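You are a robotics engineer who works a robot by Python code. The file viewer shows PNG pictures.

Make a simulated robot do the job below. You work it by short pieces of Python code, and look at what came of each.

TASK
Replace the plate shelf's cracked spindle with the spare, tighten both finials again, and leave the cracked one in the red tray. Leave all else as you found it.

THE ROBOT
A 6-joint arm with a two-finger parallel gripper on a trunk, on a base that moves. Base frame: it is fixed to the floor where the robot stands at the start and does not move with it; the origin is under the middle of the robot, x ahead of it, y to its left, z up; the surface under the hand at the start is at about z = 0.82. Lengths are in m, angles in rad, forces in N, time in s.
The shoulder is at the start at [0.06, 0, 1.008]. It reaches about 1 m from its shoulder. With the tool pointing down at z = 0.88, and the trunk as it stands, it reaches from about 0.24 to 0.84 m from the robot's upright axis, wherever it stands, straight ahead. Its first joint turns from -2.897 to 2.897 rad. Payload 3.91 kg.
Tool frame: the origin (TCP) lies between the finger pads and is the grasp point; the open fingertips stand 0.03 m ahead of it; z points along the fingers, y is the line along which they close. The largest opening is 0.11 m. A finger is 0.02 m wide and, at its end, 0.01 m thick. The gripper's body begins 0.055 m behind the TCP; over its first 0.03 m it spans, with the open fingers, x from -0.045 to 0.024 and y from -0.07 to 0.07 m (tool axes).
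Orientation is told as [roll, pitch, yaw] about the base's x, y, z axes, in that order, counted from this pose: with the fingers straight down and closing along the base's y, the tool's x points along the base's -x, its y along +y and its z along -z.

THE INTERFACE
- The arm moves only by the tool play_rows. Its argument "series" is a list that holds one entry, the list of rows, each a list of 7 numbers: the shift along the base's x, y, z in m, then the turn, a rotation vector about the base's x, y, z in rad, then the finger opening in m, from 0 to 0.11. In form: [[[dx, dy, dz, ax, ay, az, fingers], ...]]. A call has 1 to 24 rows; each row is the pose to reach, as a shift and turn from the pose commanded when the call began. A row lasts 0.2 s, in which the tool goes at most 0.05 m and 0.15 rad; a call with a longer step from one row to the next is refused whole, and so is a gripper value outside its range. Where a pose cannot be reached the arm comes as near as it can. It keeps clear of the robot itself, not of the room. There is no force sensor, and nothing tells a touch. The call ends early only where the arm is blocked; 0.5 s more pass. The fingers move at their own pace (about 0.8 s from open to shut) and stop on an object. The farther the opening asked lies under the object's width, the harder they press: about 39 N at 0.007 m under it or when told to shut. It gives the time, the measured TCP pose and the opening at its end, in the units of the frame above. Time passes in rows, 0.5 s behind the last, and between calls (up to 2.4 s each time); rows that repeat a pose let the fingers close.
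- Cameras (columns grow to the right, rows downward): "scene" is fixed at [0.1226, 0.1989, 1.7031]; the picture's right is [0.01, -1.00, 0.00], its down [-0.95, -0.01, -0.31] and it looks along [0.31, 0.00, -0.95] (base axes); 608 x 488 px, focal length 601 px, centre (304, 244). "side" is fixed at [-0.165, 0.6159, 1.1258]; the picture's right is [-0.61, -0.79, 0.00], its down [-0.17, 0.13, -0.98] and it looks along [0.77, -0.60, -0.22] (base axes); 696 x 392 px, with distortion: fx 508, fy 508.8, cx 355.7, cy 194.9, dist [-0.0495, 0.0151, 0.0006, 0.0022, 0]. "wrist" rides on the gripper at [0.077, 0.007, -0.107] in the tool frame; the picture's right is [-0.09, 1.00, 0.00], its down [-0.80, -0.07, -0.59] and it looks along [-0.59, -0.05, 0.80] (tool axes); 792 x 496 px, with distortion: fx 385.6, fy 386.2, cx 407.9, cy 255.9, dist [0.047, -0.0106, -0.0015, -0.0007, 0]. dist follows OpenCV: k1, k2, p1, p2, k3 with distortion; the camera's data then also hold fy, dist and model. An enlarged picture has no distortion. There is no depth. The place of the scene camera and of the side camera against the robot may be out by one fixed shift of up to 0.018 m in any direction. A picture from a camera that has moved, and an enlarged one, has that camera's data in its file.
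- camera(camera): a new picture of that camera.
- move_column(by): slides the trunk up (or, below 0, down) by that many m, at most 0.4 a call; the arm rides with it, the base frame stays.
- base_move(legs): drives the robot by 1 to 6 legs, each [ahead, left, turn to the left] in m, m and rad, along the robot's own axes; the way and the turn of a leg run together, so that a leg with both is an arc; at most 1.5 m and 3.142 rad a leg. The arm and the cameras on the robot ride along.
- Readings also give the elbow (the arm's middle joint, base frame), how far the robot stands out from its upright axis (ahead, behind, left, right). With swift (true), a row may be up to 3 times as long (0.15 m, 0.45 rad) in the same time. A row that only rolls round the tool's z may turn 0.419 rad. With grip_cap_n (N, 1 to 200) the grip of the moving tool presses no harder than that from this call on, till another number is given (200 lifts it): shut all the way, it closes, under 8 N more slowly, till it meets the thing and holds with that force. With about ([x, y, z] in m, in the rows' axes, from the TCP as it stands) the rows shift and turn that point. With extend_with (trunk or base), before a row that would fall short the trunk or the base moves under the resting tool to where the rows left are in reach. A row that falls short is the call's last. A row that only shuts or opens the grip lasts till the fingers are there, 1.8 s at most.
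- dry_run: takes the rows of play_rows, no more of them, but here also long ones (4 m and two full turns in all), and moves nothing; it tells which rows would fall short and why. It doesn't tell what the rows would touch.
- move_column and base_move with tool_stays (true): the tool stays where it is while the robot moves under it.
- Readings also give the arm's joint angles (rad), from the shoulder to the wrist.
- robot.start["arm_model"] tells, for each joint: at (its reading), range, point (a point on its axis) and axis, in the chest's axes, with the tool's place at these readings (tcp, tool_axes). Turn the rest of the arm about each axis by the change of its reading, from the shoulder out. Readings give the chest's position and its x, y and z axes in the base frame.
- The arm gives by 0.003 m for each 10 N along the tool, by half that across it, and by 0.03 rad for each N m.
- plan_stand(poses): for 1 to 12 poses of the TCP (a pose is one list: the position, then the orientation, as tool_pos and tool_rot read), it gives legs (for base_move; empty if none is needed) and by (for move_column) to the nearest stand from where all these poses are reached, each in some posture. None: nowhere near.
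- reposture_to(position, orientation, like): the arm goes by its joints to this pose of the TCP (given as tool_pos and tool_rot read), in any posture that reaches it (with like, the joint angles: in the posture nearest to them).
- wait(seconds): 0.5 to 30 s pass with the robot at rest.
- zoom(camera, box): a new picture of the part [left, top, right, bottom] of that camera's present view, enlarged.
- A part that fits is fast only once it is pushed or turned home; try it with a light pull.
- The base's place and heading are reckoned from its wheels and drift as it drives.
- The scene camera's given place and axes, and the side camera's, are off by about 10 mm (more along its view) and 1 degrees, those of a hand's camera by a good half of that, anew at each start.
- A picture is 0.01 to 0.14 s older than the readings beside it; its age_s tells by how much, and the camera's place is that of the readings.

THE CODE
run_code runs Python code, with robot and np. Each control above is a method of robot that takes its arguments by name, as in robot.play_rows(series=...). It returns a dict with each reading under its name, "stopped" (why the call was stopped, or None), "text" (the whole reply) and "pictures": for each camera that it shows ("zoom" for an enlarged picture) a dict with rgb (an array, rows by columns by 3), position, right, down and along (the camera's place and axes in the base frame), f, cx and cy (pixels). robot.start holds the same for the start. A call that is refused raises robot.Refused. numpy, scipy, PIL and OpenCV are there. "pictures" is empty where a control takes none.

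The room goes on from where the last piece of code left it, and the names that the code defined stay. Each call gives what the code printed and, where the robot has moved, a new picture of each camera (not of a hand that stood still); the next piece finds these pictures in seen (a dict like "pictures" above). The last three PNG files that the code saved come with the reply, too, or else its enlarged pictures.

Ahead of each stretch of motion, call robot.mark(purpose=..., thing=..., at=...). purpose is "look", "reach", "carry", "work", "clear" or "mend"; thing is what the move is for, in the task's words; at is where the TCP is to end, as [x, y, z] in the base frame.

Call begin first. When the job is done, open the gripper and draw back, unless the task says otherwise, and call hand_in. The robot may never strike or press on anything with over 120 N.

Request:
begin()

```text
The code runs in /workdir/runs/start0.
time_s: 0.0
tool_pos: [0.4702, -0.1813, 1.0586]
tool_rot: [-0.001, 0.001, 0.0]
width: 0.1101
joint angles: [0.272, 0.389, 0.0, 1.499, 0.0, 1.253, -0.272]
elbow: [0.1711, -0.0305, 1.4259]
trunk travel left (down, up): [-0.423, 0.117]
robot x, y, heading: [0.0014, 0.0007, -0.001]
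stands out: [0.535, 0.28, 0.28, 0.28]
chest position: [0.0012, -0.0005, 1.0077]
chest axes: [[1.0, 0.0, -0.0008], [0.0, 1.0, 0.0004], [0.0008, -0.0004, 1.0]]
at 0 s; pictures: scene, wrist, side
```

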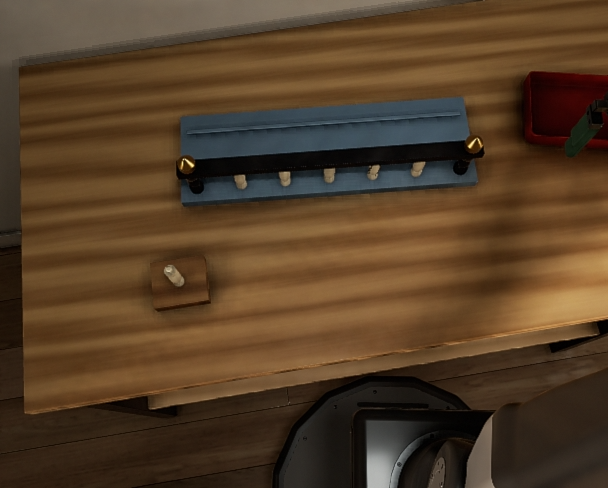

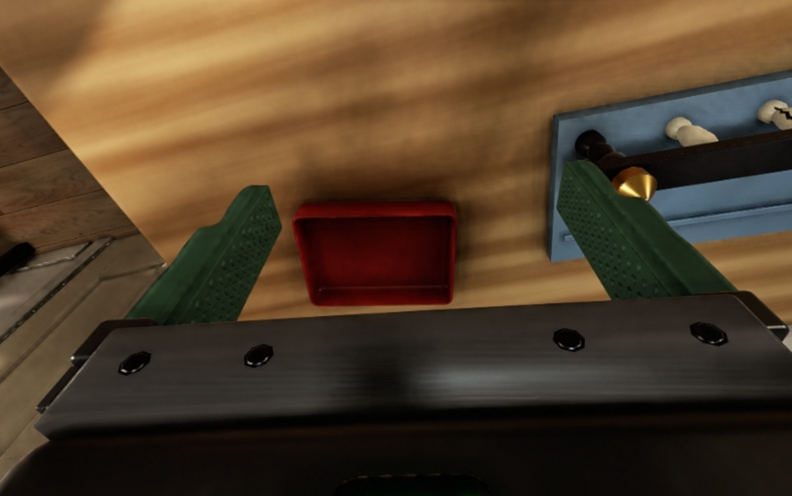

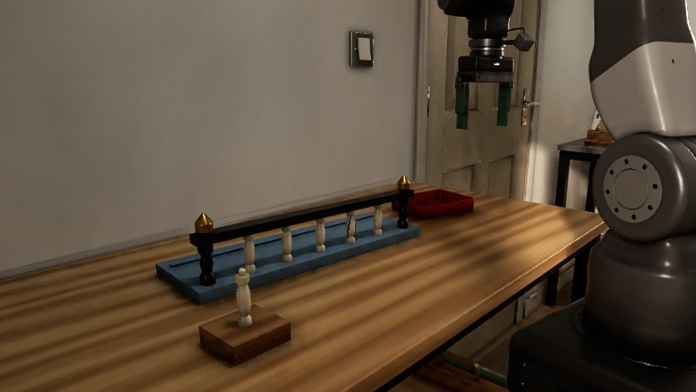

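```python
import numpy as np, cv2
from PIL import Image
print(robot.start.keys())
print(robot.start['arm_model'])
for k,v in robot.start['pictures'].items():
    print(k,{a:(b if a!='rgb' else b.shape) for a,b in v.items()})
def sv(p,n): Image.fromarray(p['rgb']).save(n)
z1=robot.zoom(camera='side',box=[150,160,440,330]); sv(z1['pictures']['zoom'],'a.png')
z2=robot.zoom(camera='scene',box=[160,80,500,240]); sv(z2['pictures']['zoom'],'b.png')
z3=robot.zoom(camera='wrist',box=[540,60,792,270]); sv(z3['pictures']['zoom'],'c.png')
print({a:(b if a!='rgb' else b.shape) for a,b in z1['pictures']['zoom'].items()})
```

```text
dict_keys(['stopped', 'text', 'time_s', 'tool_pos', 'tool_rot', 'width', 'joint angles', 'elbow', 'trunk travel left (down, up)', 'robot x, y, heading', 'stands out', 'chest position', 'chest axes', 'pictures', 'arm_model'])
{'at': [0.27157, 0.38921, 0.0, 1.49994, -0.00017, 1.25245, -0.27157], 'range': [[-2.86234, 2.86234], [-1.46608, 2.05949], [0.0, 0.0], [0.03491, 2.6529], [-2.86234, 2.86234], [-2.00713, 2.00713], [-3.00197, 3.00197]], 'point': [[0.0594, 0.0004, -0.1798], [0.0592, 0.0004, 0.0002], [0.1063, -0.0126, 0.1196], [0.1716, -0.0307, 0.4171], [0.262, -0.0559, 0.3336], [0.4685, -0.181, 0.2572], [0.4686, -0.1811, 0.1872]], 'axis': [[0.0008, -0.0004, -1.0], [0.2682, 0.9634, -0.0002], [0.0, 0.0, 0.0], [0.2682, 0.9634, -0.0002], [0.9152, -0.2548, -0.3121], [0.2681, 0.9634, -0.0003], [0.0008, -0.0005, -1.0]], 'slides': [False, False, False, False, False, False, False], 'tcp': [0.4687, -0.1811, 0.0522], 'tool_axes': [[-1.0, 0.0, -0.0008], [0.0, 1.0, -0.0005], [0.0008, -0.0005, -1.0]]}
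scene {'position': array([0.1226, 0.1989, 1.7031]), 'right': array([ 0.0131, -0.9999,  0.    ]), 'down': array([-0.9514, -0.0124, -0.3077]), 'along': array([ 0.3077,  0.004 , -0.9515]), 'f': 601.4, 'cx': 304.0, 'cy': 244.0, 'age_s': 0.113, 'rgb': (488, 608, 3)}
wrist {'position': array([ 0.3939, -0.1756,  1.1671]), 'right': array([ 0.0884,  0.9961, -0.001 ]), 'down': array([ 0.8016, -0.0705,  0.5937]), 'along': array([ 0.5913, -0.0532, -0.8047]), 'f': 385.6, 'cx': 407.9, 'cy': 255.9, 'fy': 386.2, 'dist': array([ 0.047 , -0.0106, -0.0015, -0.0007,  0.    ]), 'model': 'radial', 'age_s': 0.121, 'rgb': (496, 792, 3)}
side {'position': array([-0.165 ,  0.6159,  1.1258]), 'right': array([-0.6111, -0.7915,  0.    ]), 'down': array([-0.1747,  0.1349, -0.9753]), 'along': array([ 0.772 , -0.5961, -0.2207]), 'f': 508.0, 'cx': 355.7, 'cy': 194.9, 'fy': 508.8, 'dist': array([-0.0495,  0.0151,  0.0006,  0.0022,  0.    ]), 'model': 'radial', 'age_s': 0.121, 'rgb': (392, 696, 3)}
{'position': array([-0.165 ,  0.6159,  1.1258]), 'right': array([-0.6111, -0.7915,  0.    ]), 'down': array([-0.1747,  0.1349, -0.9753]), 'along': array([ 0.772 , -0.5961, -0.2207]), 'f': 1151.9, 'cx': 488.5, 'cy': 79.8, 'age_s': 0.121, 'rgb': (390, 696, 3)}
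at 0 s; pictures: a.png, b.png, c.png
```

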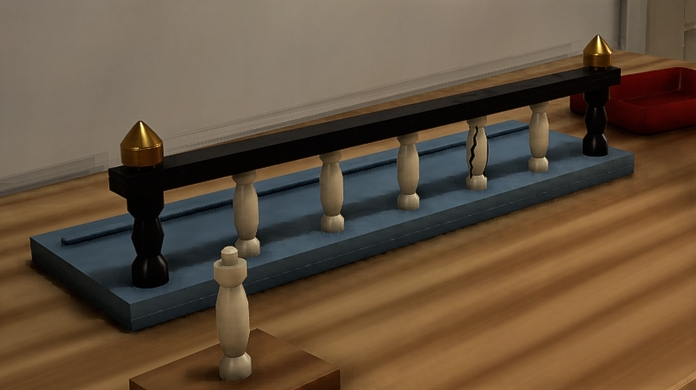

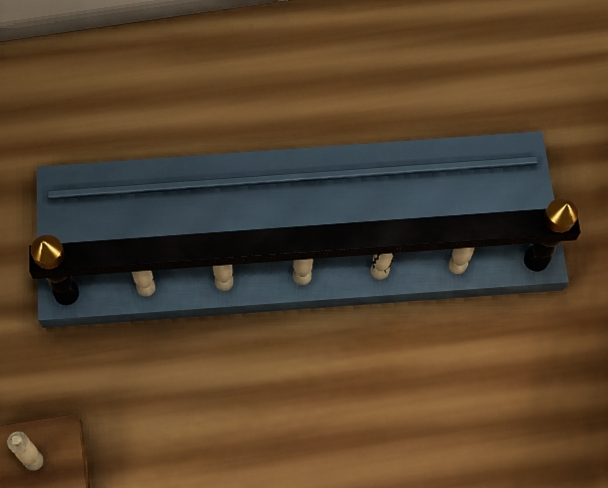

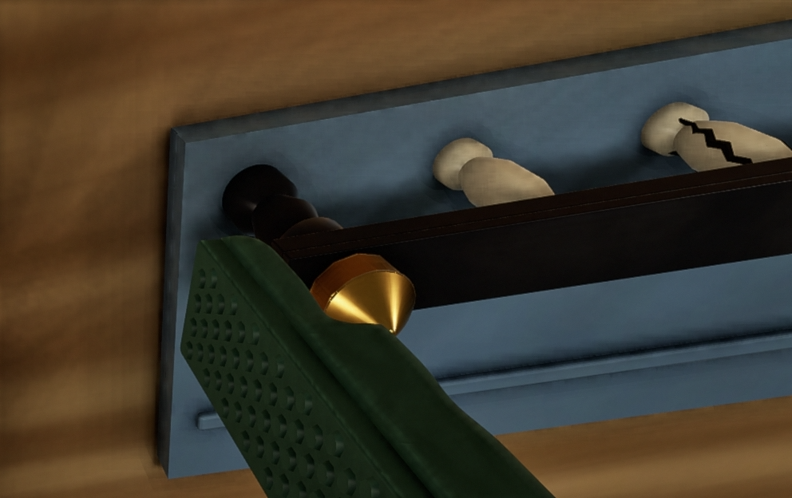

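```python
def Z(cam,box,n=None,gain=1.0,gamma=1.0):
    p=robot.zoom(camera=cam,box=box)['pictures']['zoom']
    if n:
        im=p['rgb'].astype(float)/255
        im=np.clip(im*gain,0,1)**gamma
        Image.fromarray((im*255).astype(np.uint8)).save(n)
    return p
sL=Z('side',[160,205,276,270],'a.png',1.3,0.7)
sR=Z('side',[330,170,446,235],'b.png',1.3,0.7)
sS=Z('side',[160,262,336,366],'c.png',1.3,0.7)
for p in (sL,sR,sS): print(p['f'],p['cx'],p['cy'],p['rgb'].shape)
```

```text
2997.1 1167.1 -58.4 (390, 696, 3)
3045.3 154.0 149.2 (390, 696, 3)
1865.2 748.9 -246.3 (390, 696, 3)
at 0 s; pictures: a.png, b.png, c.png
```

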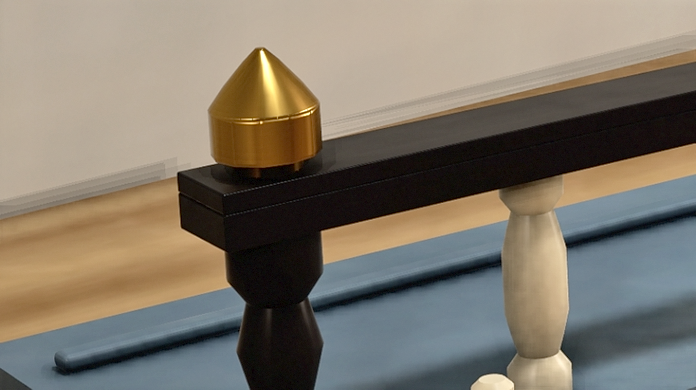

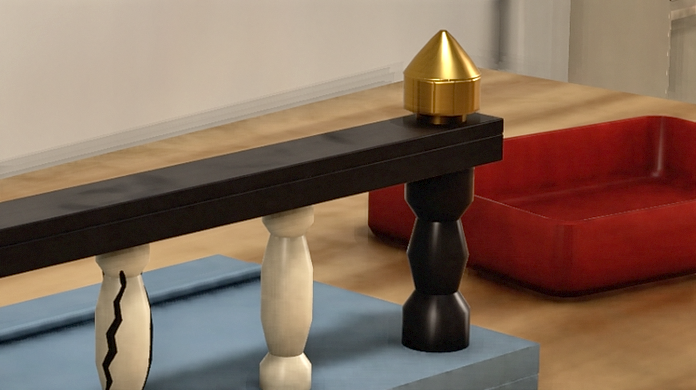

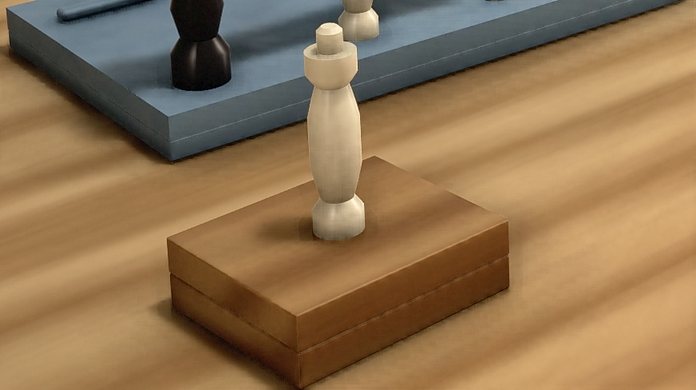

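```python
cL=Z('scene',[160,130,261,211],'a.png',1.3,0.7)
cR=Z('scene',[400,115,501,196],'b.png',1.3,0.7)
cS=Z('scene',[130,240,231,321],'c.png',1.3,0.7)
for p in (cL,cR,cS): print(p['f'],p['cx'],p['cy'],p['rgb'].shape)
```

```text
3620.4 866.9 686.5 (488, 608, 3)
3620.4 -577.9 776.8 (488, 608, 3)
3620.4 1047.4 24.3 (488, 608, 3)
at 0 s; pictures: a.png, b.png, c.png
```

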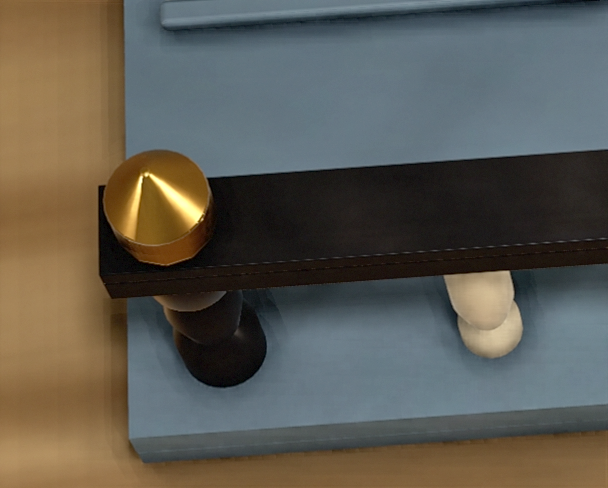

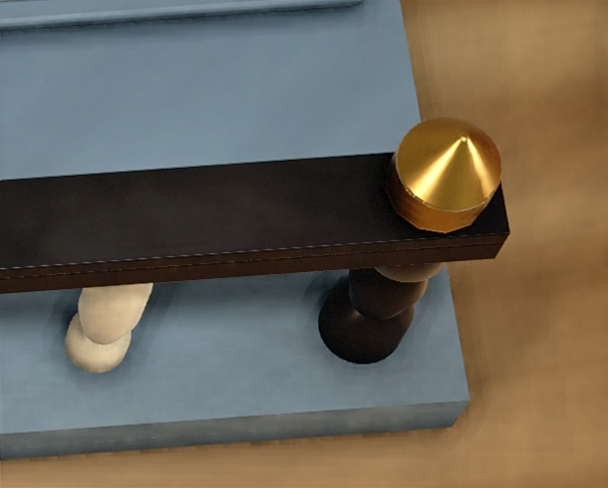

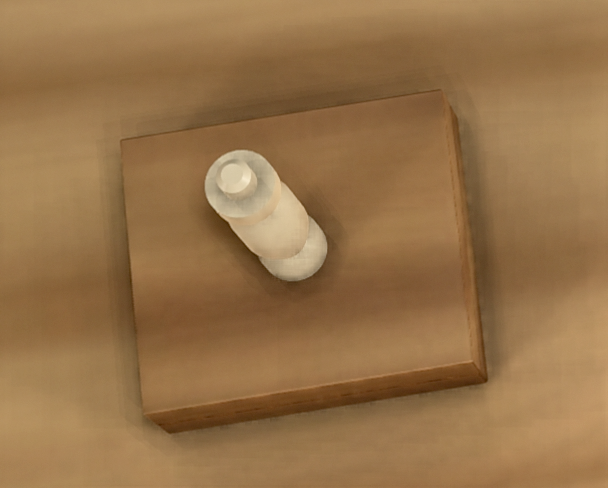

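```python
def ray(p,u,v):
    if 'dist' in p and p.get('dist') is not None:
        K=np.array([[p['f'],0,p['cx']],[0,p.get('fy',p['f']),p['cy']],[0,0,1]])
        x,y=cv2.undistortPoints(np.array([[[u,v]]],float),K,np.array(p['dist'],float))[0,0]
    else:
        x,y=(u-p['cx'])/p['f'],(v-p['cy'])/p['f']
    d=np.array(p['along'])+x*np.array(p['right'])+y*np.array(p['down'])
    return np.array(p['position'],float),d/np.linalg.norm(d)
def tri(*obs):
    A=np.zeros((3,3));b=np.zeros(3);rs=[]
    for p,u,v in obs:
        o,d=ray(p,u,v);M=np.eye(3)-np.outer(d,d);A+=M;b+=M@o;rs.append((o,M))
    X=np.linalg.solve(A,b)
    return X.round(4),[round(float(np.linalg.norm(M@(X-o))),4) for o,M in rs]
def onz(p,u,v,z):
    o,d=ray(p,u,v);return (o+d*(z-o[2])/d[2]).round(4)
def proj(p,X):
    d=np.array(X)-p['position'];x=d@p['right']/(d@p['along']);y=d@p['down']/(d@p['along'])
    if p.get('dist') is not None:
        k1,k2,p1,p2,k3=p['dist'];r2=x*x+y*y;s=1+k1*r2+k2*r2*r2+k3*r2**3
        x,y=x*s+2*p1*x*y+p2*(r2+2*x*x),y*s+p1*(r2+2*y*y)+2*p2*x*y
    return np.array([p['cx']+p['f']*x,p['cy']+p.get('fy',p['f'])*y])
w0=z3['pictures']['zoom']
print('finL',tri((sL,262,48),(cL,146,175)))
print('finR',tri((sR,443,30),(cR,464,139)), tri((sR,443,30),(cR,464,139),(w0,391,333)),tri((cR,464,139),(w0,391,333)),tri((sR,443,30),(w0,391,333)))
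print('spare',tri((sS,329,28),(cS,234,177)))
print('rail L near top',tri((sL,224,196),(cL,101,278)),'far',tri((sL,178,173),(cL,99,187)))
print('rail R near top',tri((sR,503,119),(cR,509,235)))
print('shelf L near top',tri((sS,168,116),(cL,130,439)),'bot',tri((sS,171,161),(cL,144,462)))
print('shelf R near top',tri((sR,539,345),(cR,469,401)),tri((sR,539,345),(cR,469,401),(w0,185,141)))
print('block',tri((sS,297,316),(cS,144,415)),tri((sS,509,222),(cS,473,361)),tri((sS,375,156),(cS,441,90)),tri((sS,167,238),(cS,121,141)))
print('block bot',tri((sS,509,287),(cS,487,381)))
a=Z('side',[430,55,546,140],'a.png',1.3,0.7)
b=Z('scene',[507,60,608,170],'b.png',1.3,0.7)
c=Z('wrist',[230,170,490,330],'c.png',1.3,0.7)
sF,cF,wT=a,b,c
```

```text
finL (array([0.489 , 0.3712, 0.9489]), [0.0023, 0.0023])
finR (array([ 0.5264, -0.036 ,  0.95  ]), [0.0022, 0.0022]) (array([ 0.5261, -0.0364,  0.9492]), [0.0029, 0.0016, 0.0016]) (array([ 0.5247, -0.0376,  0.9493]), [0.0003, 0.0003]) (array([ 0.5268, -0.0355,  0.9489]), [0.0022, 0.0022])
spare (array([0.3395, 0.3866, 0.9169]), [0.002, 0.002])
rail L near top (array([0.4765, 0.3867, 0.9194]), [0.0026, 0.0026]) far (array([0.5   , 0.3889, 0.9196]), [0.0024, 0.0024])
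rail R near top (array([ 0.5168, -0.054 ,  0.9205]), [0.0023, 0.0023])
shelf L near top (array([0.4653, 0.3935, 0.8457]), [0.0029, 0.0029]) bot (array([0.4661, 0.3934, 0.8277]), [0.0029, 0.0029])
shelf R near top (array([ 0.5071, -0.0639,  0.846 ]), [0.0027, 0.0027]) (array([ 0.5053, -0.0628,  0.847 ]), [0.0031, 0.0027, 0.0013])
block (array([0.2987, 0.4194, 0.8493]), [0.0021, 0.0021]) (array([0.313 , 0.3411, 0.8489]), [0.0018, 0.0018]) (array([0.3809, 0.3534, 0.8499]), [0.0022, 0.0022]) (array([0.3669, 0.4314, 0.8496]), [0.0024, 0.0024])
block bot (array([0.3133, 0.3413, 0.8261]), [0.0021, 0.0021])
at 0 s; pictures: a.png, b.png, c.png
```

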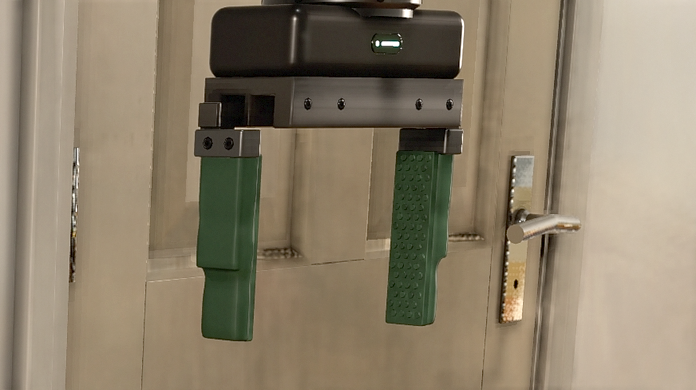

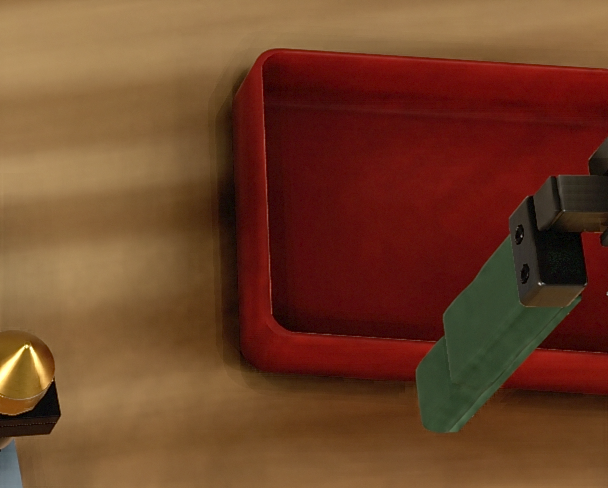

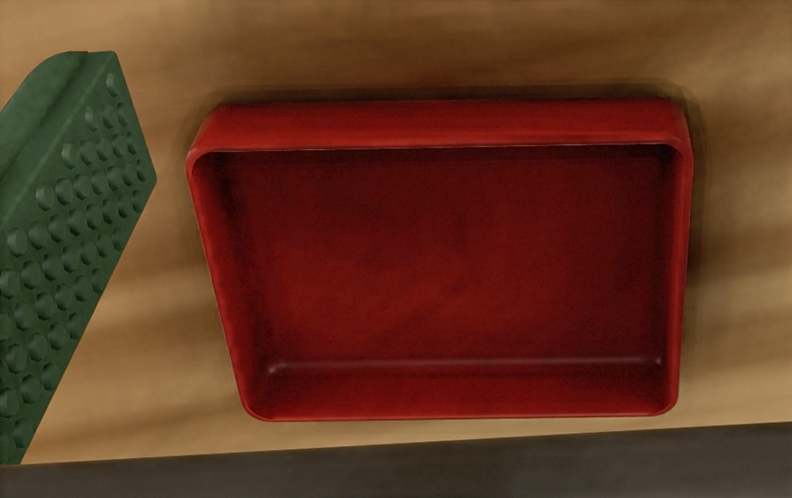

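```python
from scipy.spatial.transform import Rotation as Rot
R0=np.diag([-1.,1,-1])
S=dict(p=np.array([0.470,-0.1814,1.0595]),yaw=0.0,w=0.11)
LOG=[dict(cmd=S['p'].copy(),yaw=0.0,r=robot.start)]
def rep(r):
    print('t',r['time_s'],'stop',r['stopped'],'pos',r['tool_pos'],'rot',r['tool_rot'],'w',r['width'],'| cmd',S['p'].round(4),round(S['yaw'],3),'d(mm)',((np.array(r['tool_pos'])-S['p'])*1000).round(1),'q',r['joint angles'])
def play(poses,**kw):
    # poses: list of (xyz,yaw,width), absolute, tool straight down
    rows=[[*(np.array(p)-S['p']),0,0,y-S['yaw'],w] for p,y,w in poses]
    rows=[[float(x) for x in r] for r in rows]
    r=robot.play_rows(series=[rows],**kw)
    S['p']=np.array(poses[-1][0],float);S['yaw']=poses[-1][1];S['w']=poses[-1][2]
    LOG.append(dict(cmd=S['p'].copy(),yaw=S['yaw'],r=r));rep(r)
    if r['stopped']: print(r['text'])
    return r
def line(p,yaw=None,w=None,v=0.04,om=0.14,n=None,frm=None):
    p0,y0,w0_=frm if frm else (S['p'],S['yaw'],S['w'])
    p0=np.array(p0,float);p=np.array(p,float);yaw=y0 if yaw is None else yaw;w=w0_ if w is None else w
    if n is None: n=max(1,int(np.ceil(max(np.linalg.norm(p-p0)/v,abs(yaw-y0)/om))))
    return [(p0+(p-p0)*k/n,y0+(yaw-y0)*k/n,w) for k in range(1,n+1)]
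print(robot.dry_run(series=[[[0.055,0.144,-0.06,0,0,-1.5,0.05],[0.055,0.144,-0.108,0,0,-2.95,0.05],[0.055,0.144,-0.108,0,0,-1,0.05],[0.055,0.144,-0.108,0,0,1,0.05],[0.055,0.144,-0.108,0,0,2.85,0.05]]])['text'])
robot.mark(purpose='reach',thing='right finial',at=[0.525,-0.037,0.953])
r=play(line([0.508,-0.085,1.035],-1.5,0.06))
print(r['text'])
print({k:{a:b for a,b in v.items() if a!='rgb'} for k,v in r['pictures'].items()})
```

```text
every row is in reach
t 3.4 stop None pos [0.507, -0.0853, 1.0347] rot [-0.002, -0.001, -1.498] w 0.0601 | cmd [ 0.508 -0.085  1.035] -1.5 d(mm) [-1.  -0.3 -0.3] q [0.045, 0.431, 0.0, 1.517, -0.002, 1.197, 1.454]
time_s: 3.4
tool_pos: [0.507, -0.0853, 1.0347]
tool_rot: [-0.002, -0.001, -1.498]
width: 0.0601
joint angles: [0.045, 0.431, 0.0, 1.517, -0.002, 1.197, 1.454]
elbow: [0.1927, -0.0071, 1.4207]
joints allow a turn about the tool's z of: [1.396, -4.363]
trunk travel left (down, up): [-0.423, 0.117]
robot x, y, heading: [0.0014, 0.0007, -0.001]
stands out: [0.565, 0.28, 0.28, 0.28]
chest position: [0.0012, -0.0002, 1.0077]
chest axes: [[1.0, 0.0, -0.0008], [0.0, 1.0, 0.0001], [0.0008, -0.0001, 1.0]]
{}
at 3 s; pictures: scene, wrist, side
```

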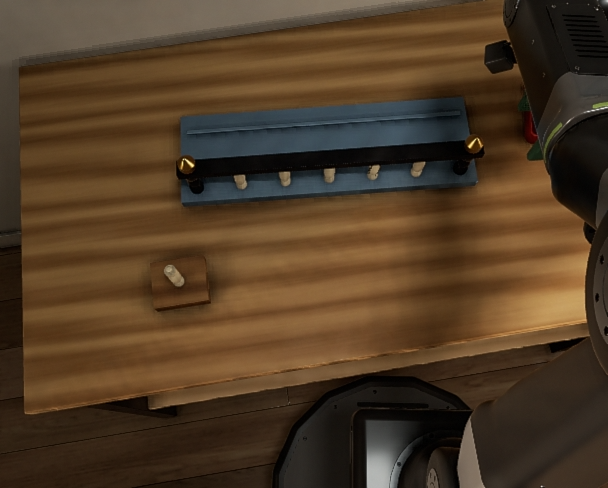

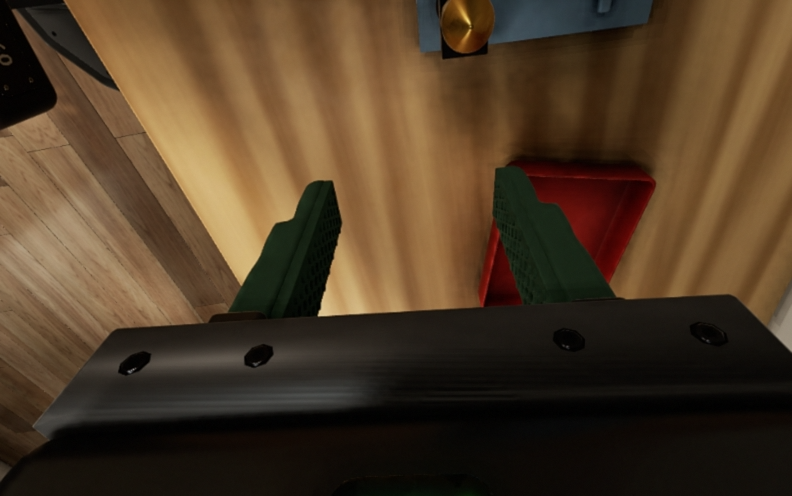

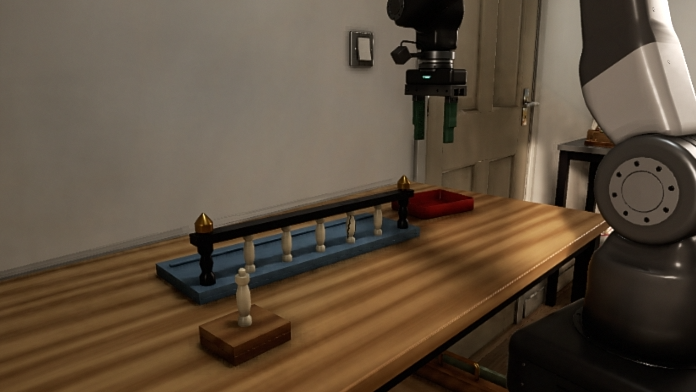

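```python
W1=seen['wrist']; print({a:b for a,b in W1.items() if a!='rgb'})
w1=Z('wrist',[400,0,532,83],'a.png',1.3,0.7)
w1f=Z('wrist',[290,140,550,290],'b.png',1.3,0.7)
sF1=Z('side',[375,85,491,150],'c.png',1.3,0.7)
print({a:b for a,b in w1.items() if a!='rgb'})
```

```text
{'position': array([ 0.5096, -0.0075,  1.1428]), 'right': array([ 0.9999, -0.0143, -0.0022]), 'down': array([-0.0102, -0.8047,  0.5935]), 'along': array([-0.0102, -0.5934, -0.8048]), 'f': 385.6, 'cx': 407.9, 'cy': 255.9, 'fy': 386.2, 'dist': array([ 0.047 , -0.0106, -0.0015, -0.0007,  0.    ]), 'model': 'radial', 'age_s': 0.104}
{'position': array([ 0.5096, -0.0075,  1.1428]), 'right': array([ 0.9999, -0.0143, -0.0022]), 'down': array([-0.0102, -0.8047,  0.5935]), 'along': array([-0.0102, -0.5934, -0.8048]), 'f': 2345.4, 'cx': 47.1, 'cy': 1527.6, 'age_s': 0.104}
at 3 s; pictures: a.png, b.png, c.png
```

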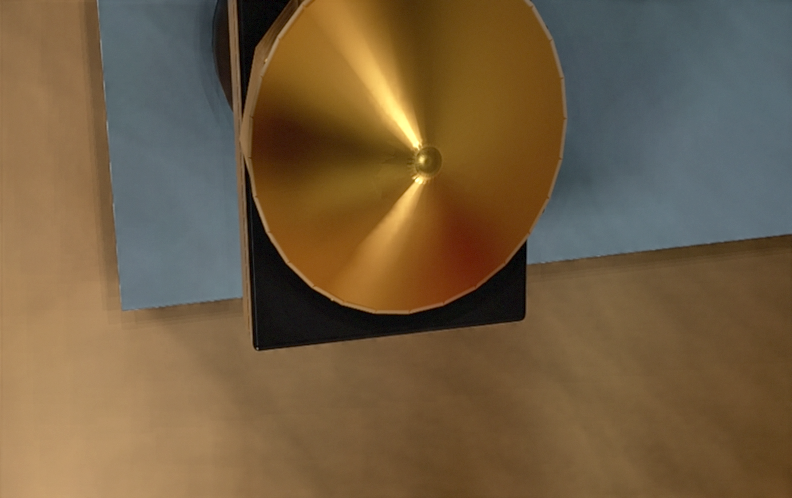

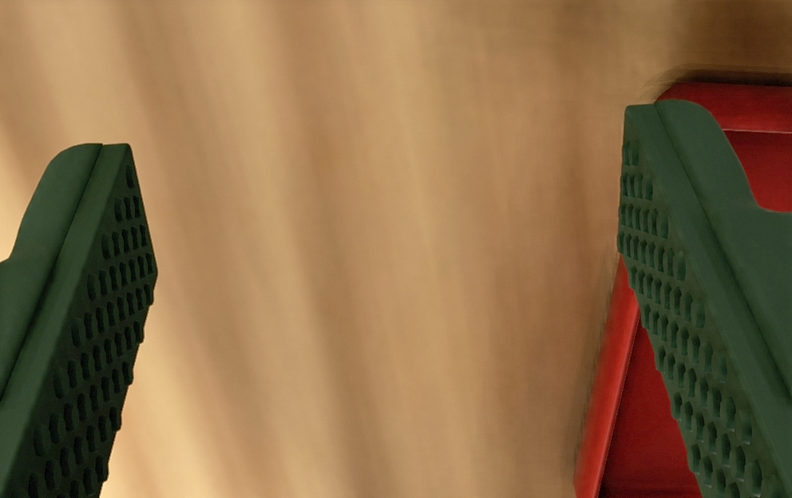

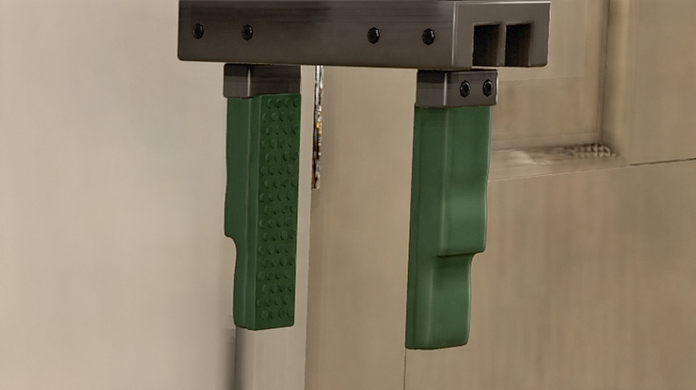

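```python
print(tri((w1,428,160),(w0,391,333)),tri((w1,428,160),(w0,391,333),(cR,464,139),(sR,443,30)))
r=play(line([0.525,-0.037,0.995],-2.85,0.05))
W2=robot.camera(camera='wrist')['pictures']['wrist']
print({a:b for a,b in W2.items() if a!='rgb'})
print(proj(W2,[0.525,-0.037,0.949]))
```

```text
(array([ 0.536 , -0.029 ,  0.9339]), [0.0026, 0.0026]) (array([ 0.5297, -0.0345,  0.9475]), [0.0088, 0.0037, 0.0051, 0.0027])
t 5.7 stop None pos [0.5228, -0.0373, 0.9951] rot [0.001, -0.004, -2.851] w 0.0499 | cmd [ 0.525 -0.037  0.995] -2.85 d(mm) [-2.2 -0.3  0.1] q [-0.061, 0.501, 0.0, 1.543, -0.002, 1.103, 2.913]
{'position': array([ 0.6003, -0.0231,  1.1022]), 'right': array([ 0.201 , -0.9796,  0.0014]), 'down': array([-0.7851, -0.1602,  0.5982]), 'along': array([-0.5858, -0.1214, -0.8014]), 'f': 385.6, 'cx': 407.9, 'cy': 255.9, 'fy': 386.2, 'dist': array([ 0.047 , -0.0106, -0.0015, -0.0007,  0.    ]), 'model': 'radial', 'age_s': 0.115}
[403.91814782 186.32182639]
at 6 s; pictures: scene, wrist, side
```

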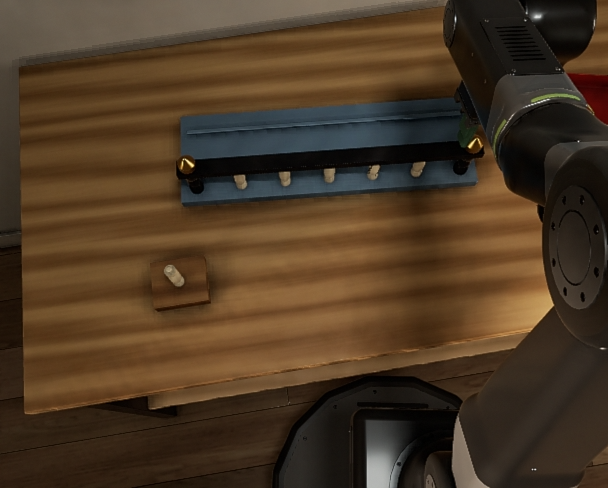

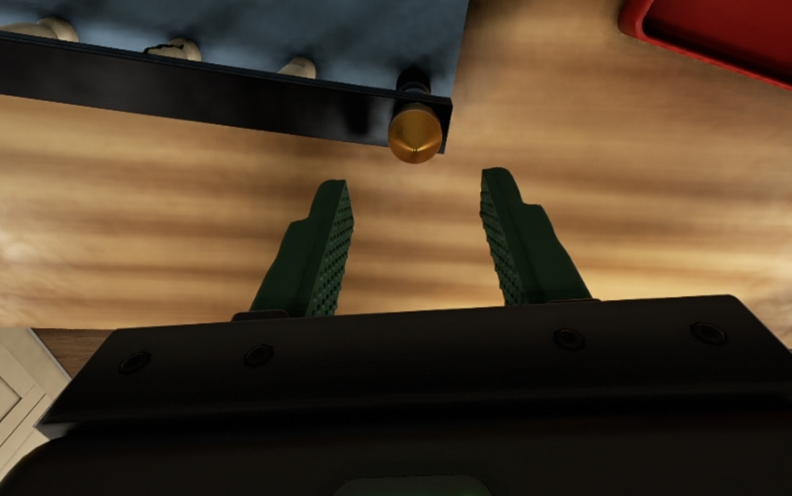

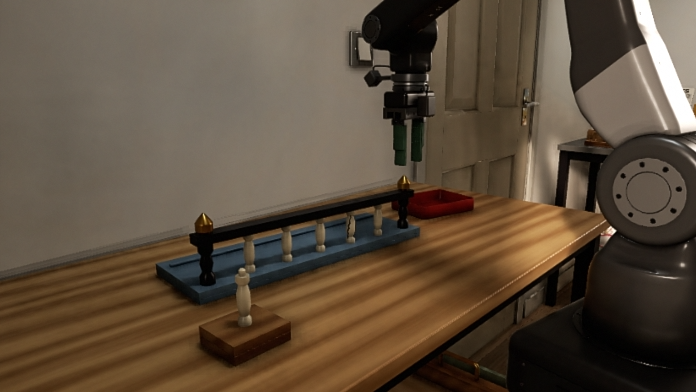

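```python
w2=Z('wrist',[350,80,510,180],'a.png',1.8,0.6)
w2f=Z('wrist',[290,140,550,290],'b.png',1.8,0.6)
sF2=Z('side',[335,105,480,200],'c.png',1.3,0.7)
```

```text
at 6 s; pictures: a.png, b.png, c.png
```

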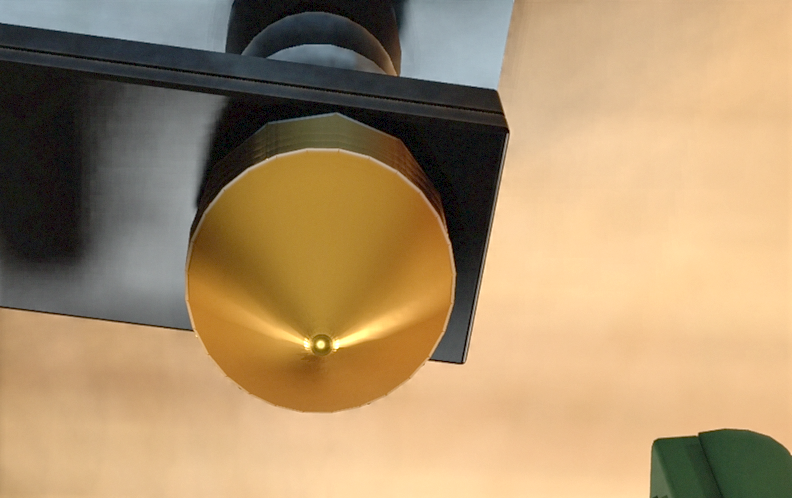

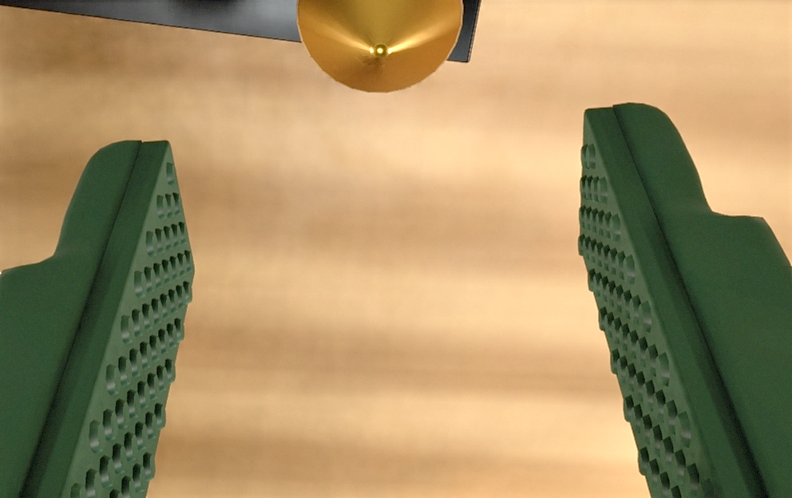

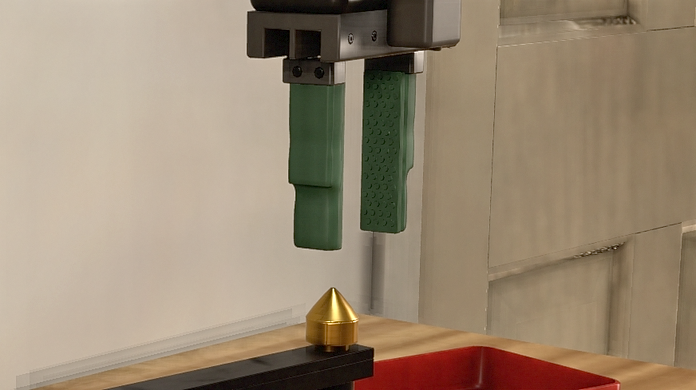

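```python
from scipy.optimize import least_squares
def toolR(rpy): return Rot.from_euler('xyz',rpy).as_matrix()@R0
def camR(p): return np.array([p['right'],p['down'],p['along']]).T
# views: id -> reading
VIEW={0:LOG[0]['r'],1:LOG[1]['r'],2:LOG[2]['r']}
for i,p in ((0,w0),(1,w1),(2,w2)):
    Rt=toolR(VIEW[i]['tool_rot']);print(Rt.T@(p['position']-VIEW[i]['tool_pos']),Rot.from_matrix(Rt.T@camR(p)).as_rotvec())
sc0=z2['pictures']['zoom'];sd0=z1['pictures']['zoom']
# obs: (feature, camera kind, view id, picture, u, v)
OBS=[('finR','w',0,w0,391,331),('finR','w',1,w1,428,160),('finR','w',2,w2,321,344),('finR','s',None,sR,443,34),('finR','c',None,cR,464,139),
('rRn','w',1,w1,254,349),('rRn','w',2,w2,466,363),('rRn','s',None,sR,503,119),('rRn','c',None,cR,509,235),
('rRf','w',1,w1,525,320),('rRf','w',2,w2,508,129),
('shRn','w',1,w1,121,310),('shRn','w',0,w0,185,141),('shRn','s',None,sR,539,345),('shRn','c',None,cR,469,401),
('shRf','w',0,w0,169,478),('shRf','c',None,sc0,542,131),
('finL','s',None,sL,262,53),('finL','c',None,cL,146,175),
('spare','s',None,sS,329,28),('spare','c',None,cS,234,177),
('rLn','s',None,sL,224,196),('rLn','c',None,cL,101,278),('rLf','s',None,sL,178,173),('rLf','c',None,cL,99,187),
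('shLn','s',None,sS,168,116),('shLn','c',None,cL,130,439),('shLnb','s',None,sS,171,161),('shLnb','c',None,cL,144,462),
('shLf','s',None,sd0,30,237),('shLf','c',None,sc0,37,168),
('b1','s',None,sS,297,316),('b1','c',None,cS,144,415),('b2','s',None,sS,509,222),('b2','c',None,cS,473,361),('b3','s',None,sS,375,156),('b3','c',None,cS,441,90),('b4','s',None,sS,167,238),('b4','c',None,cS,121,141),
('b2b','s',None,sS,509,287),('b2b','c',None,cS,487,381)]
# finger corners: (sx, sy, kind, view, pic,u,v)
FOBS=[(1,-1,'w',1,w1f,129,144),(-1,-1,'w',1,w1f,157,273),(1,1,'w',1,w1f,626,106),(-1,1,'w',1,w1f,618,250),
(1,-1,'w',2,w2f,168,141),(-1,-1,'w',2,w2f,194,272),(1,1,'w',2,w2f,585,109),(-1,1,'w',2,w2f,579,251),
(1,-1,'w',0,wT,116,52),(-1,-1,'w',0,wT,157,181),(1,1,'w',0,w0,202,241),(-1,1,'w',0,w0,181,350),
(-1,-1,'s',0,sF,386,323),(1,-1,'s',0,sF,423,325),(1,1,'s',0,sF,251,340),
(1,1,'s',1,sF1,255,330),(-1,1,'s',1,sF1,294,325),(1,-1,'s',1,sF1,405,348),
(1,1,'s',2,sF2,360,230),(-1,1,'s',2,sF2,396,233),(-1,-1,'s',2,sF2,341,249)]
LEVEL=[('rRn','rRf'),('rRn','rLn'),('rLn','rLf'),('shRn','shLn'),('shRn','shRf'),('shLn','shLf'),('b1','b2'),('b2','b3'),('b3','b4'),('shLnb','b2b'),('finL','finR')]
Rt=toolR(VIEW[0]['tool_rot']);MP=Rt.T@(w0['position']-VIEW[0]['tool_pos']);MR=Rt.T@camR(w0)
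CAL={}
def mk(p,pos,R):
    q={k:v for k,v in p.items() if k!='rgb'};q['position']=pos;q['right'],q['down'],q['along']=R.T;return q
def rv(x): return Rot.from_rotvec(x).as_matrix()
def BA(verbose=True):
    names=sorted({o[0] for o in OBS});vids=sorted(VIEW)
    X0=[tri(*[(o[3],o[4],o[5]) for o in OBS if o[0]==n])[0] for n in names]
    x0=np.concatenate([np.zeros(21+6*len(vids)),np.ravel(X0)])
    TR={i:toolR(VIEW[i]['tool_rot']) for i in vids}
    def unpack(x):
        c={'c':x[0:6],'s':x[6:12],'w':x[12:18]};fg=x[18:21]
        T={i:(np.array(VIEW[i]['tool_pos'])+x[21+6*k:24+6*k],rv(x[24+6*k:27+6*k])@TR[i]) for k,i in enumerate(vids)}
        P=dict(zip(names,x[21+6*len(vids):].reshape(-1,3)));return c,fg,T,P
    def res(x,show=False):
        c,fg,T,P=unpack(x);out=[];cr={k:rv(c[k][3:]) for k in c}
        def cam(k,i,p):
            if k=='w': t,R=T[i];return mk(p,t+R@(MP+c['w'][:3]),R@cr['w']@MR)
            return mk(p,p['position']+c[k][:3],cr[k]@camR(p))
        for n,k,i,p,u,v in OBS:
            e=proj(cam(k,i,p),P[n])-(u,v);out+=list(e/1.5)
            if show and np.abs(e).max()>2.5: print(n,k,i,e.round(1))
        for sx,sy,k,i,p,u,v in FOBS:
            t,R=T[i];X=t+R@np.array([sx*(0.01+fg[0]),sy*(VIEW[i]['width']/2+fg[1]),0.03+fg[2]])
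            e=proj(cam(k,i,p),X)-(u,v);out+=list(e/2)
            if show and np.abs(e).max()>2.5: print('fing',sx,sy,k,i,e.round(1))
        for a,b in LEVEL: out.append((P[a][2]-P[b][2])/0.0004)
        for k in 'cs': out+=list(c[k][:3]/0.012)+list(c[k][3:]/0.015)
        out+=list(c['w'][:3]/0.005)+list(c['w'][3:]/0.01)+list(fg/0.001)
        for k in range(len(vids)): out+=list(x[21+6*k:24+6*k]/0.0005)+list(x[24+6*k:27+6*k]/0.0015)
        return np.array(out)
    s=least_squares(res,x0,loss='soft_l1',x_scale=0.001)
    c,fg,T,P=unpack(s.x);res(s.x,verbose)
    CAL.update(c=c,fg=fg,T=T,P=P)
    if verbose:
        print('cost',s.cost,len(s.fun))
        for k in c: print(k,(c[k]*1000).round(1))
        print('fg',(fg*1000).round(1))
        for k,i in enumerate(vids): print('view',i,(s.x[21+6*k:27+6*k]*1000).round(1))
        for n in names: print(n,P[n].round(4))
BA()
```

```text
[ 0.07640846  0.00559157 -0.10842929] [-0.48173786 -0.52619318  1.59733052]
[ 0.07729671  0.0080353  -0.10819364] [-0.47997923 -0.52414177  1.59632405]
[ 0.07789031  0.00870806 -0.10740377] [-0.48239743 -0.52681233  1.59691737]
fing -1 -1 w 1 [0.5 2.6]
fing -1 1 w 1 [ 0.6 -6. ]
fing -1 1 w 2 [ 0.9 -4.4]
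fing 1 1 w 0 [-2.8  0.4]
cost 13.25996356466678 174
c [ 3.2 -7.2 -5.4  6.7 -0.3 11.3]
s [ 0.8 -5.7 -2.9 -0.4  8.9  7. ]
w [-3.2 -1.7  2.9  5.2 -9.1 -5.8]
fg [-0.2  0.9 -0.2]
view 0 [-0.1 -0.1  0.2  0.1 -0.  -0.3]
view 1 [-0.2  0.3 -0.1  0.2  0.1  0.3]
view 2 [ 0.3 -0.2 -0.  -0.2  0.1 -0.1]
b1 [0.2989 0.4187 0.8432]
b2 [0.3138 0.3406 0.8431]
b2b [0.314  0.3408 0.82  ]
b3 [0.3819 0.3535 0.8431]
b4 [0.3671 0.4314 0.8431]
finL [0.4911 0.3721 0.9402]
finR [ 0.5322 -0.0357  0.9403]
rLf [0.5015 0.3898 0.9119]
rLn [0.4779 0.3874 0.9119]
rRf [ 0.5456 -0.0514  0.9119]
rRn [ 0.522  -0.0536  0.9118]
shLf [0.6142 0.4089 0.838 ]
shLn [0.4663 0.3943 0.838 ]
shLnb [0.467  0.3943 0.8201]
shRf [ 0.6615 -0.0481  0.838 ]
shRn [ 0.5117 -0.0629  0.8379]
spare [0.3402 0.3861 0.9105]
at 6 s; pictures: none, as the robot has not moved
```

```python
def C(p,kind=None,T=None):
    # corrected camera; for wrist pictures the tool pose T=(t,R) is taken from the picture's own pose unless given
    c=CAL['c']
    if kind in ('s','c'): return mk(p,p['position']+c[kind][:3],rv(c[kind][3:])@camR(p))
    t,R=T
    return mk(p,t+R@(MP+c['w'][:3]),R@rv(c['w'][3:])@MR)
TOOL=(np.zeros(3),np.eye(3))
robot.mark(purpose='reach',thing='right finial',at=[0.5322,-0.0357,0.9445])
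r=play([([0.531,-0.036,0.980],-2.85,0.042),([0.5332,-0.0355,0.962],-2.85,0.042),([0.5332,-0.0355,0.950],-2.85,0.042),([0.5332,-0.0355,0.9445],-2.85,0.042)])
w3=Z('wrist',[330,150,510,265],'a.png',1.8,0.6)
s3=Z('side',[345,150,461,215],'b.png',1.3,0.7)
print(proj(C(w3,'w',TOOL),[0,0,0.9445-0.9403]))
```

```text
t 6.7 stop None pos [0.534, -0.0365, 0.9449] rot [0.003, 0.003, -2.852] w 0.0421 | cmd [ 0.5332 -0.0355  0.9445] -2.85 d(mm) [ 0.8 -1.   0.4] q [-0.063, 0.59, 0.0, 1.576, -0.003, 0.97, 2.916]
[377.16342878 362.82739446]
at 7 s; pictures: scene, wrist, side, a.png, b.png
```

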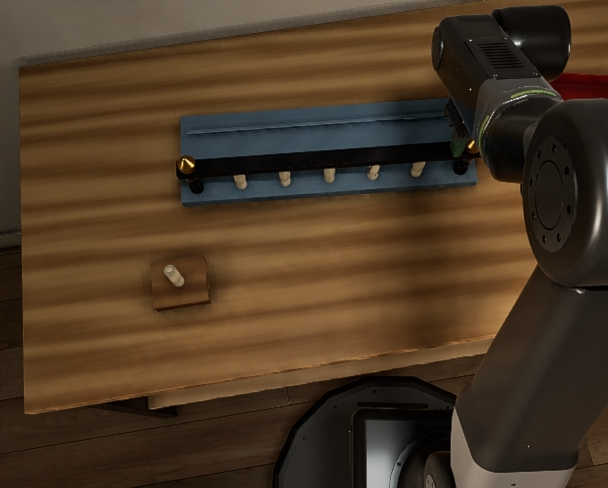

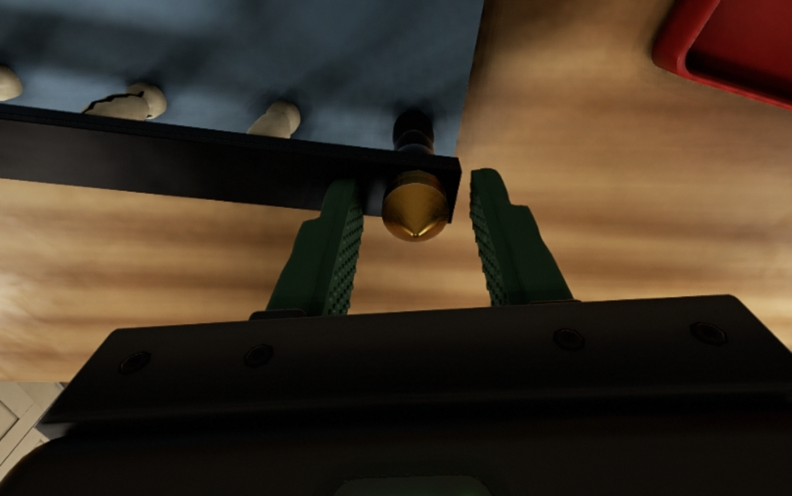

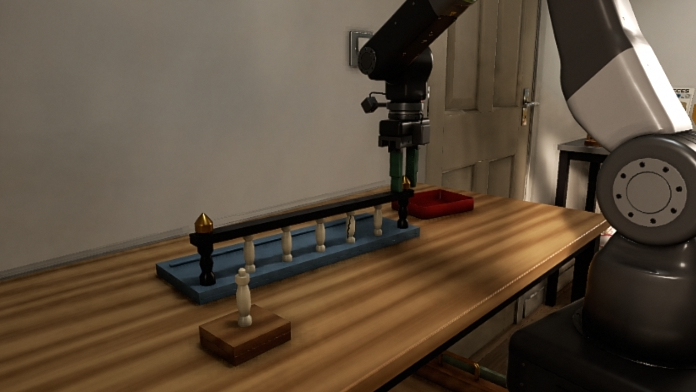

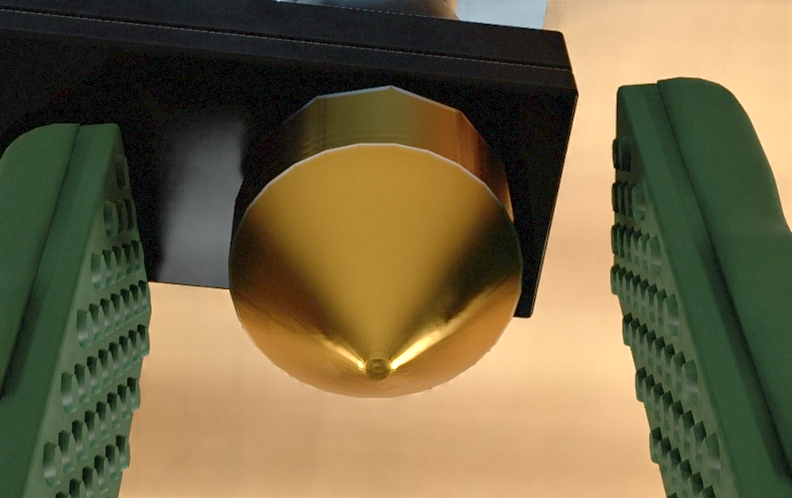

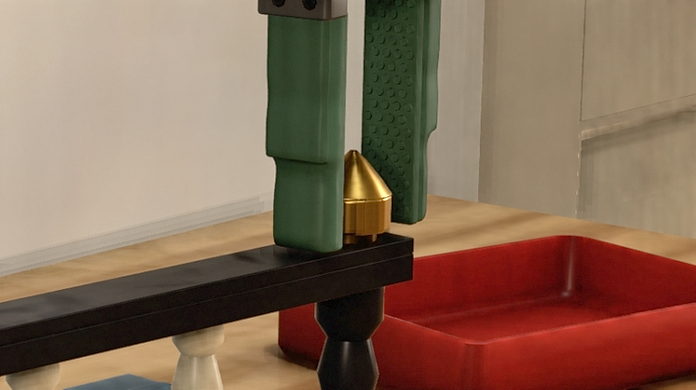

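```python
VIEW[3]=r
OBS+=[('finR','w',3,w3,377,366),('rRf','w',3,w3,578,92),('rRn','w',3,w3,532,317)]
FOBS+=[(1,-1,'w',3,w3,119,125),(1,1,'w',3,w3,617,87),(-1,-1,'s',3,s3,342,250),(-1,1,'s',3,s3,413,224)]
FOBS=[f for f in FOBS if not (f[0]==-1 and f[2]=='w')]
BA()
cw=C(w3,'w',CAL['T'][3]);F=CAL['P']['finR']
for u,v in [(317,97),(391,86),(461,112)]:
    X=onz(cw,u,v,0.915)-F;print(X,np.hypot(X[0],X[1]),np.degrees(np.arctan2(X[1],X[0])))
print(np.degrees(-2.85))
```

```text
cost 12.699210951778326 182
c [ 3.6 -7.5 -6.5  6.8 -1.2 10.4]
s [ 2.5 -6.3 -3.4 -0.4  8.2  6.2]
w [-3.3 -1.8  3.4  3.9 -9.6 -3.5]
fg [-0.2  0.7 -0.2]
view 0 [ 0.  -0.   0.2 -0.  -0.1 -0.3]
view 1 [ 0.1  0.1 -0.   0.1 -0.   0.3]
view 2 [ 0.6 -0.5  0.  -0.3 -0.3  0.1]
view 3 [-1.4  0.4 -0.2 -0.   0.3 -0.3]
b1 [0.3001 0.418  0.8434]
b2 [0.3148 0.3399 0.8433]
b2b [0.3151 0.3402 0.8203]
b3 [0.3829 0.3528 0.8433]
b4 [0.3682 0.4306 0.8433]
finL [0.4919 0.3712 0.9404]
finR [ 0.5325 -0.0361  0.9405]
rLf [0.5023 0.389  0.9121]
rLn [0.4788 0.3866 0.912 ]
rRf [ 0.5459 -0.0518  0.912 ]
rRn [ 0.5224 -0.0539  0.912 ]
shLf [0.6151 0.4079 0.8383]
shLn [0.4673 0.3935 0.8383]
shLnb [0.468  0.3935 0.8204]
shRf [ 0.6617 -0.0486  0.8383]
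shRn [ 0.5122 -0.0632  0.8383]
spare [0.3413 0.3854 0.9106]
[ 0.00956606  0.00696714 -0.02552284] 0.011834289674055684 36.06654133899999
[ 0.01186606  0.00096714 -0.02552284] 0.011905404159529983 4.659556220548158
[ 0.01076606 -0.00553286 -0.02552284] 0.012104567923552604 -27.19942400397486
-163.29297161228462
at 7 s; pictures: none, as the robot has not moved
```

```python
robot.mark(purpose='work',thing='right finial',at=[0.5325,-0.036,0.9445])
p=S['p'].copy()
r=play([(p,-2.85,0.0)]+[(p,-2.85+a,0.0) for a in (0.1,0.25,0.5,0.8,1.1,1.4,1.7,2.0)])
w4=Z('wrist',[330,150,510,265],'a.png',1.8,0.6)
s4=Z('side',[345,150,461,215],'b.png',1.3,0.7)
```

```text
t 9.7 stop None pos [0.5312, -0.0372, 0.9446] rot [-0.003, 0.0, -0.853] w 0.0237 | cmd [ 0.5332 -0.0355  0.9445] -0.85 d(mm) [-2.  -1.7  0.1] q [-0.061, 0.59, 0.0, 1.574, -0.002, 0.977, 0.915]
at 10 s; pictures: scene, wrist, side, a.png, b.png
```

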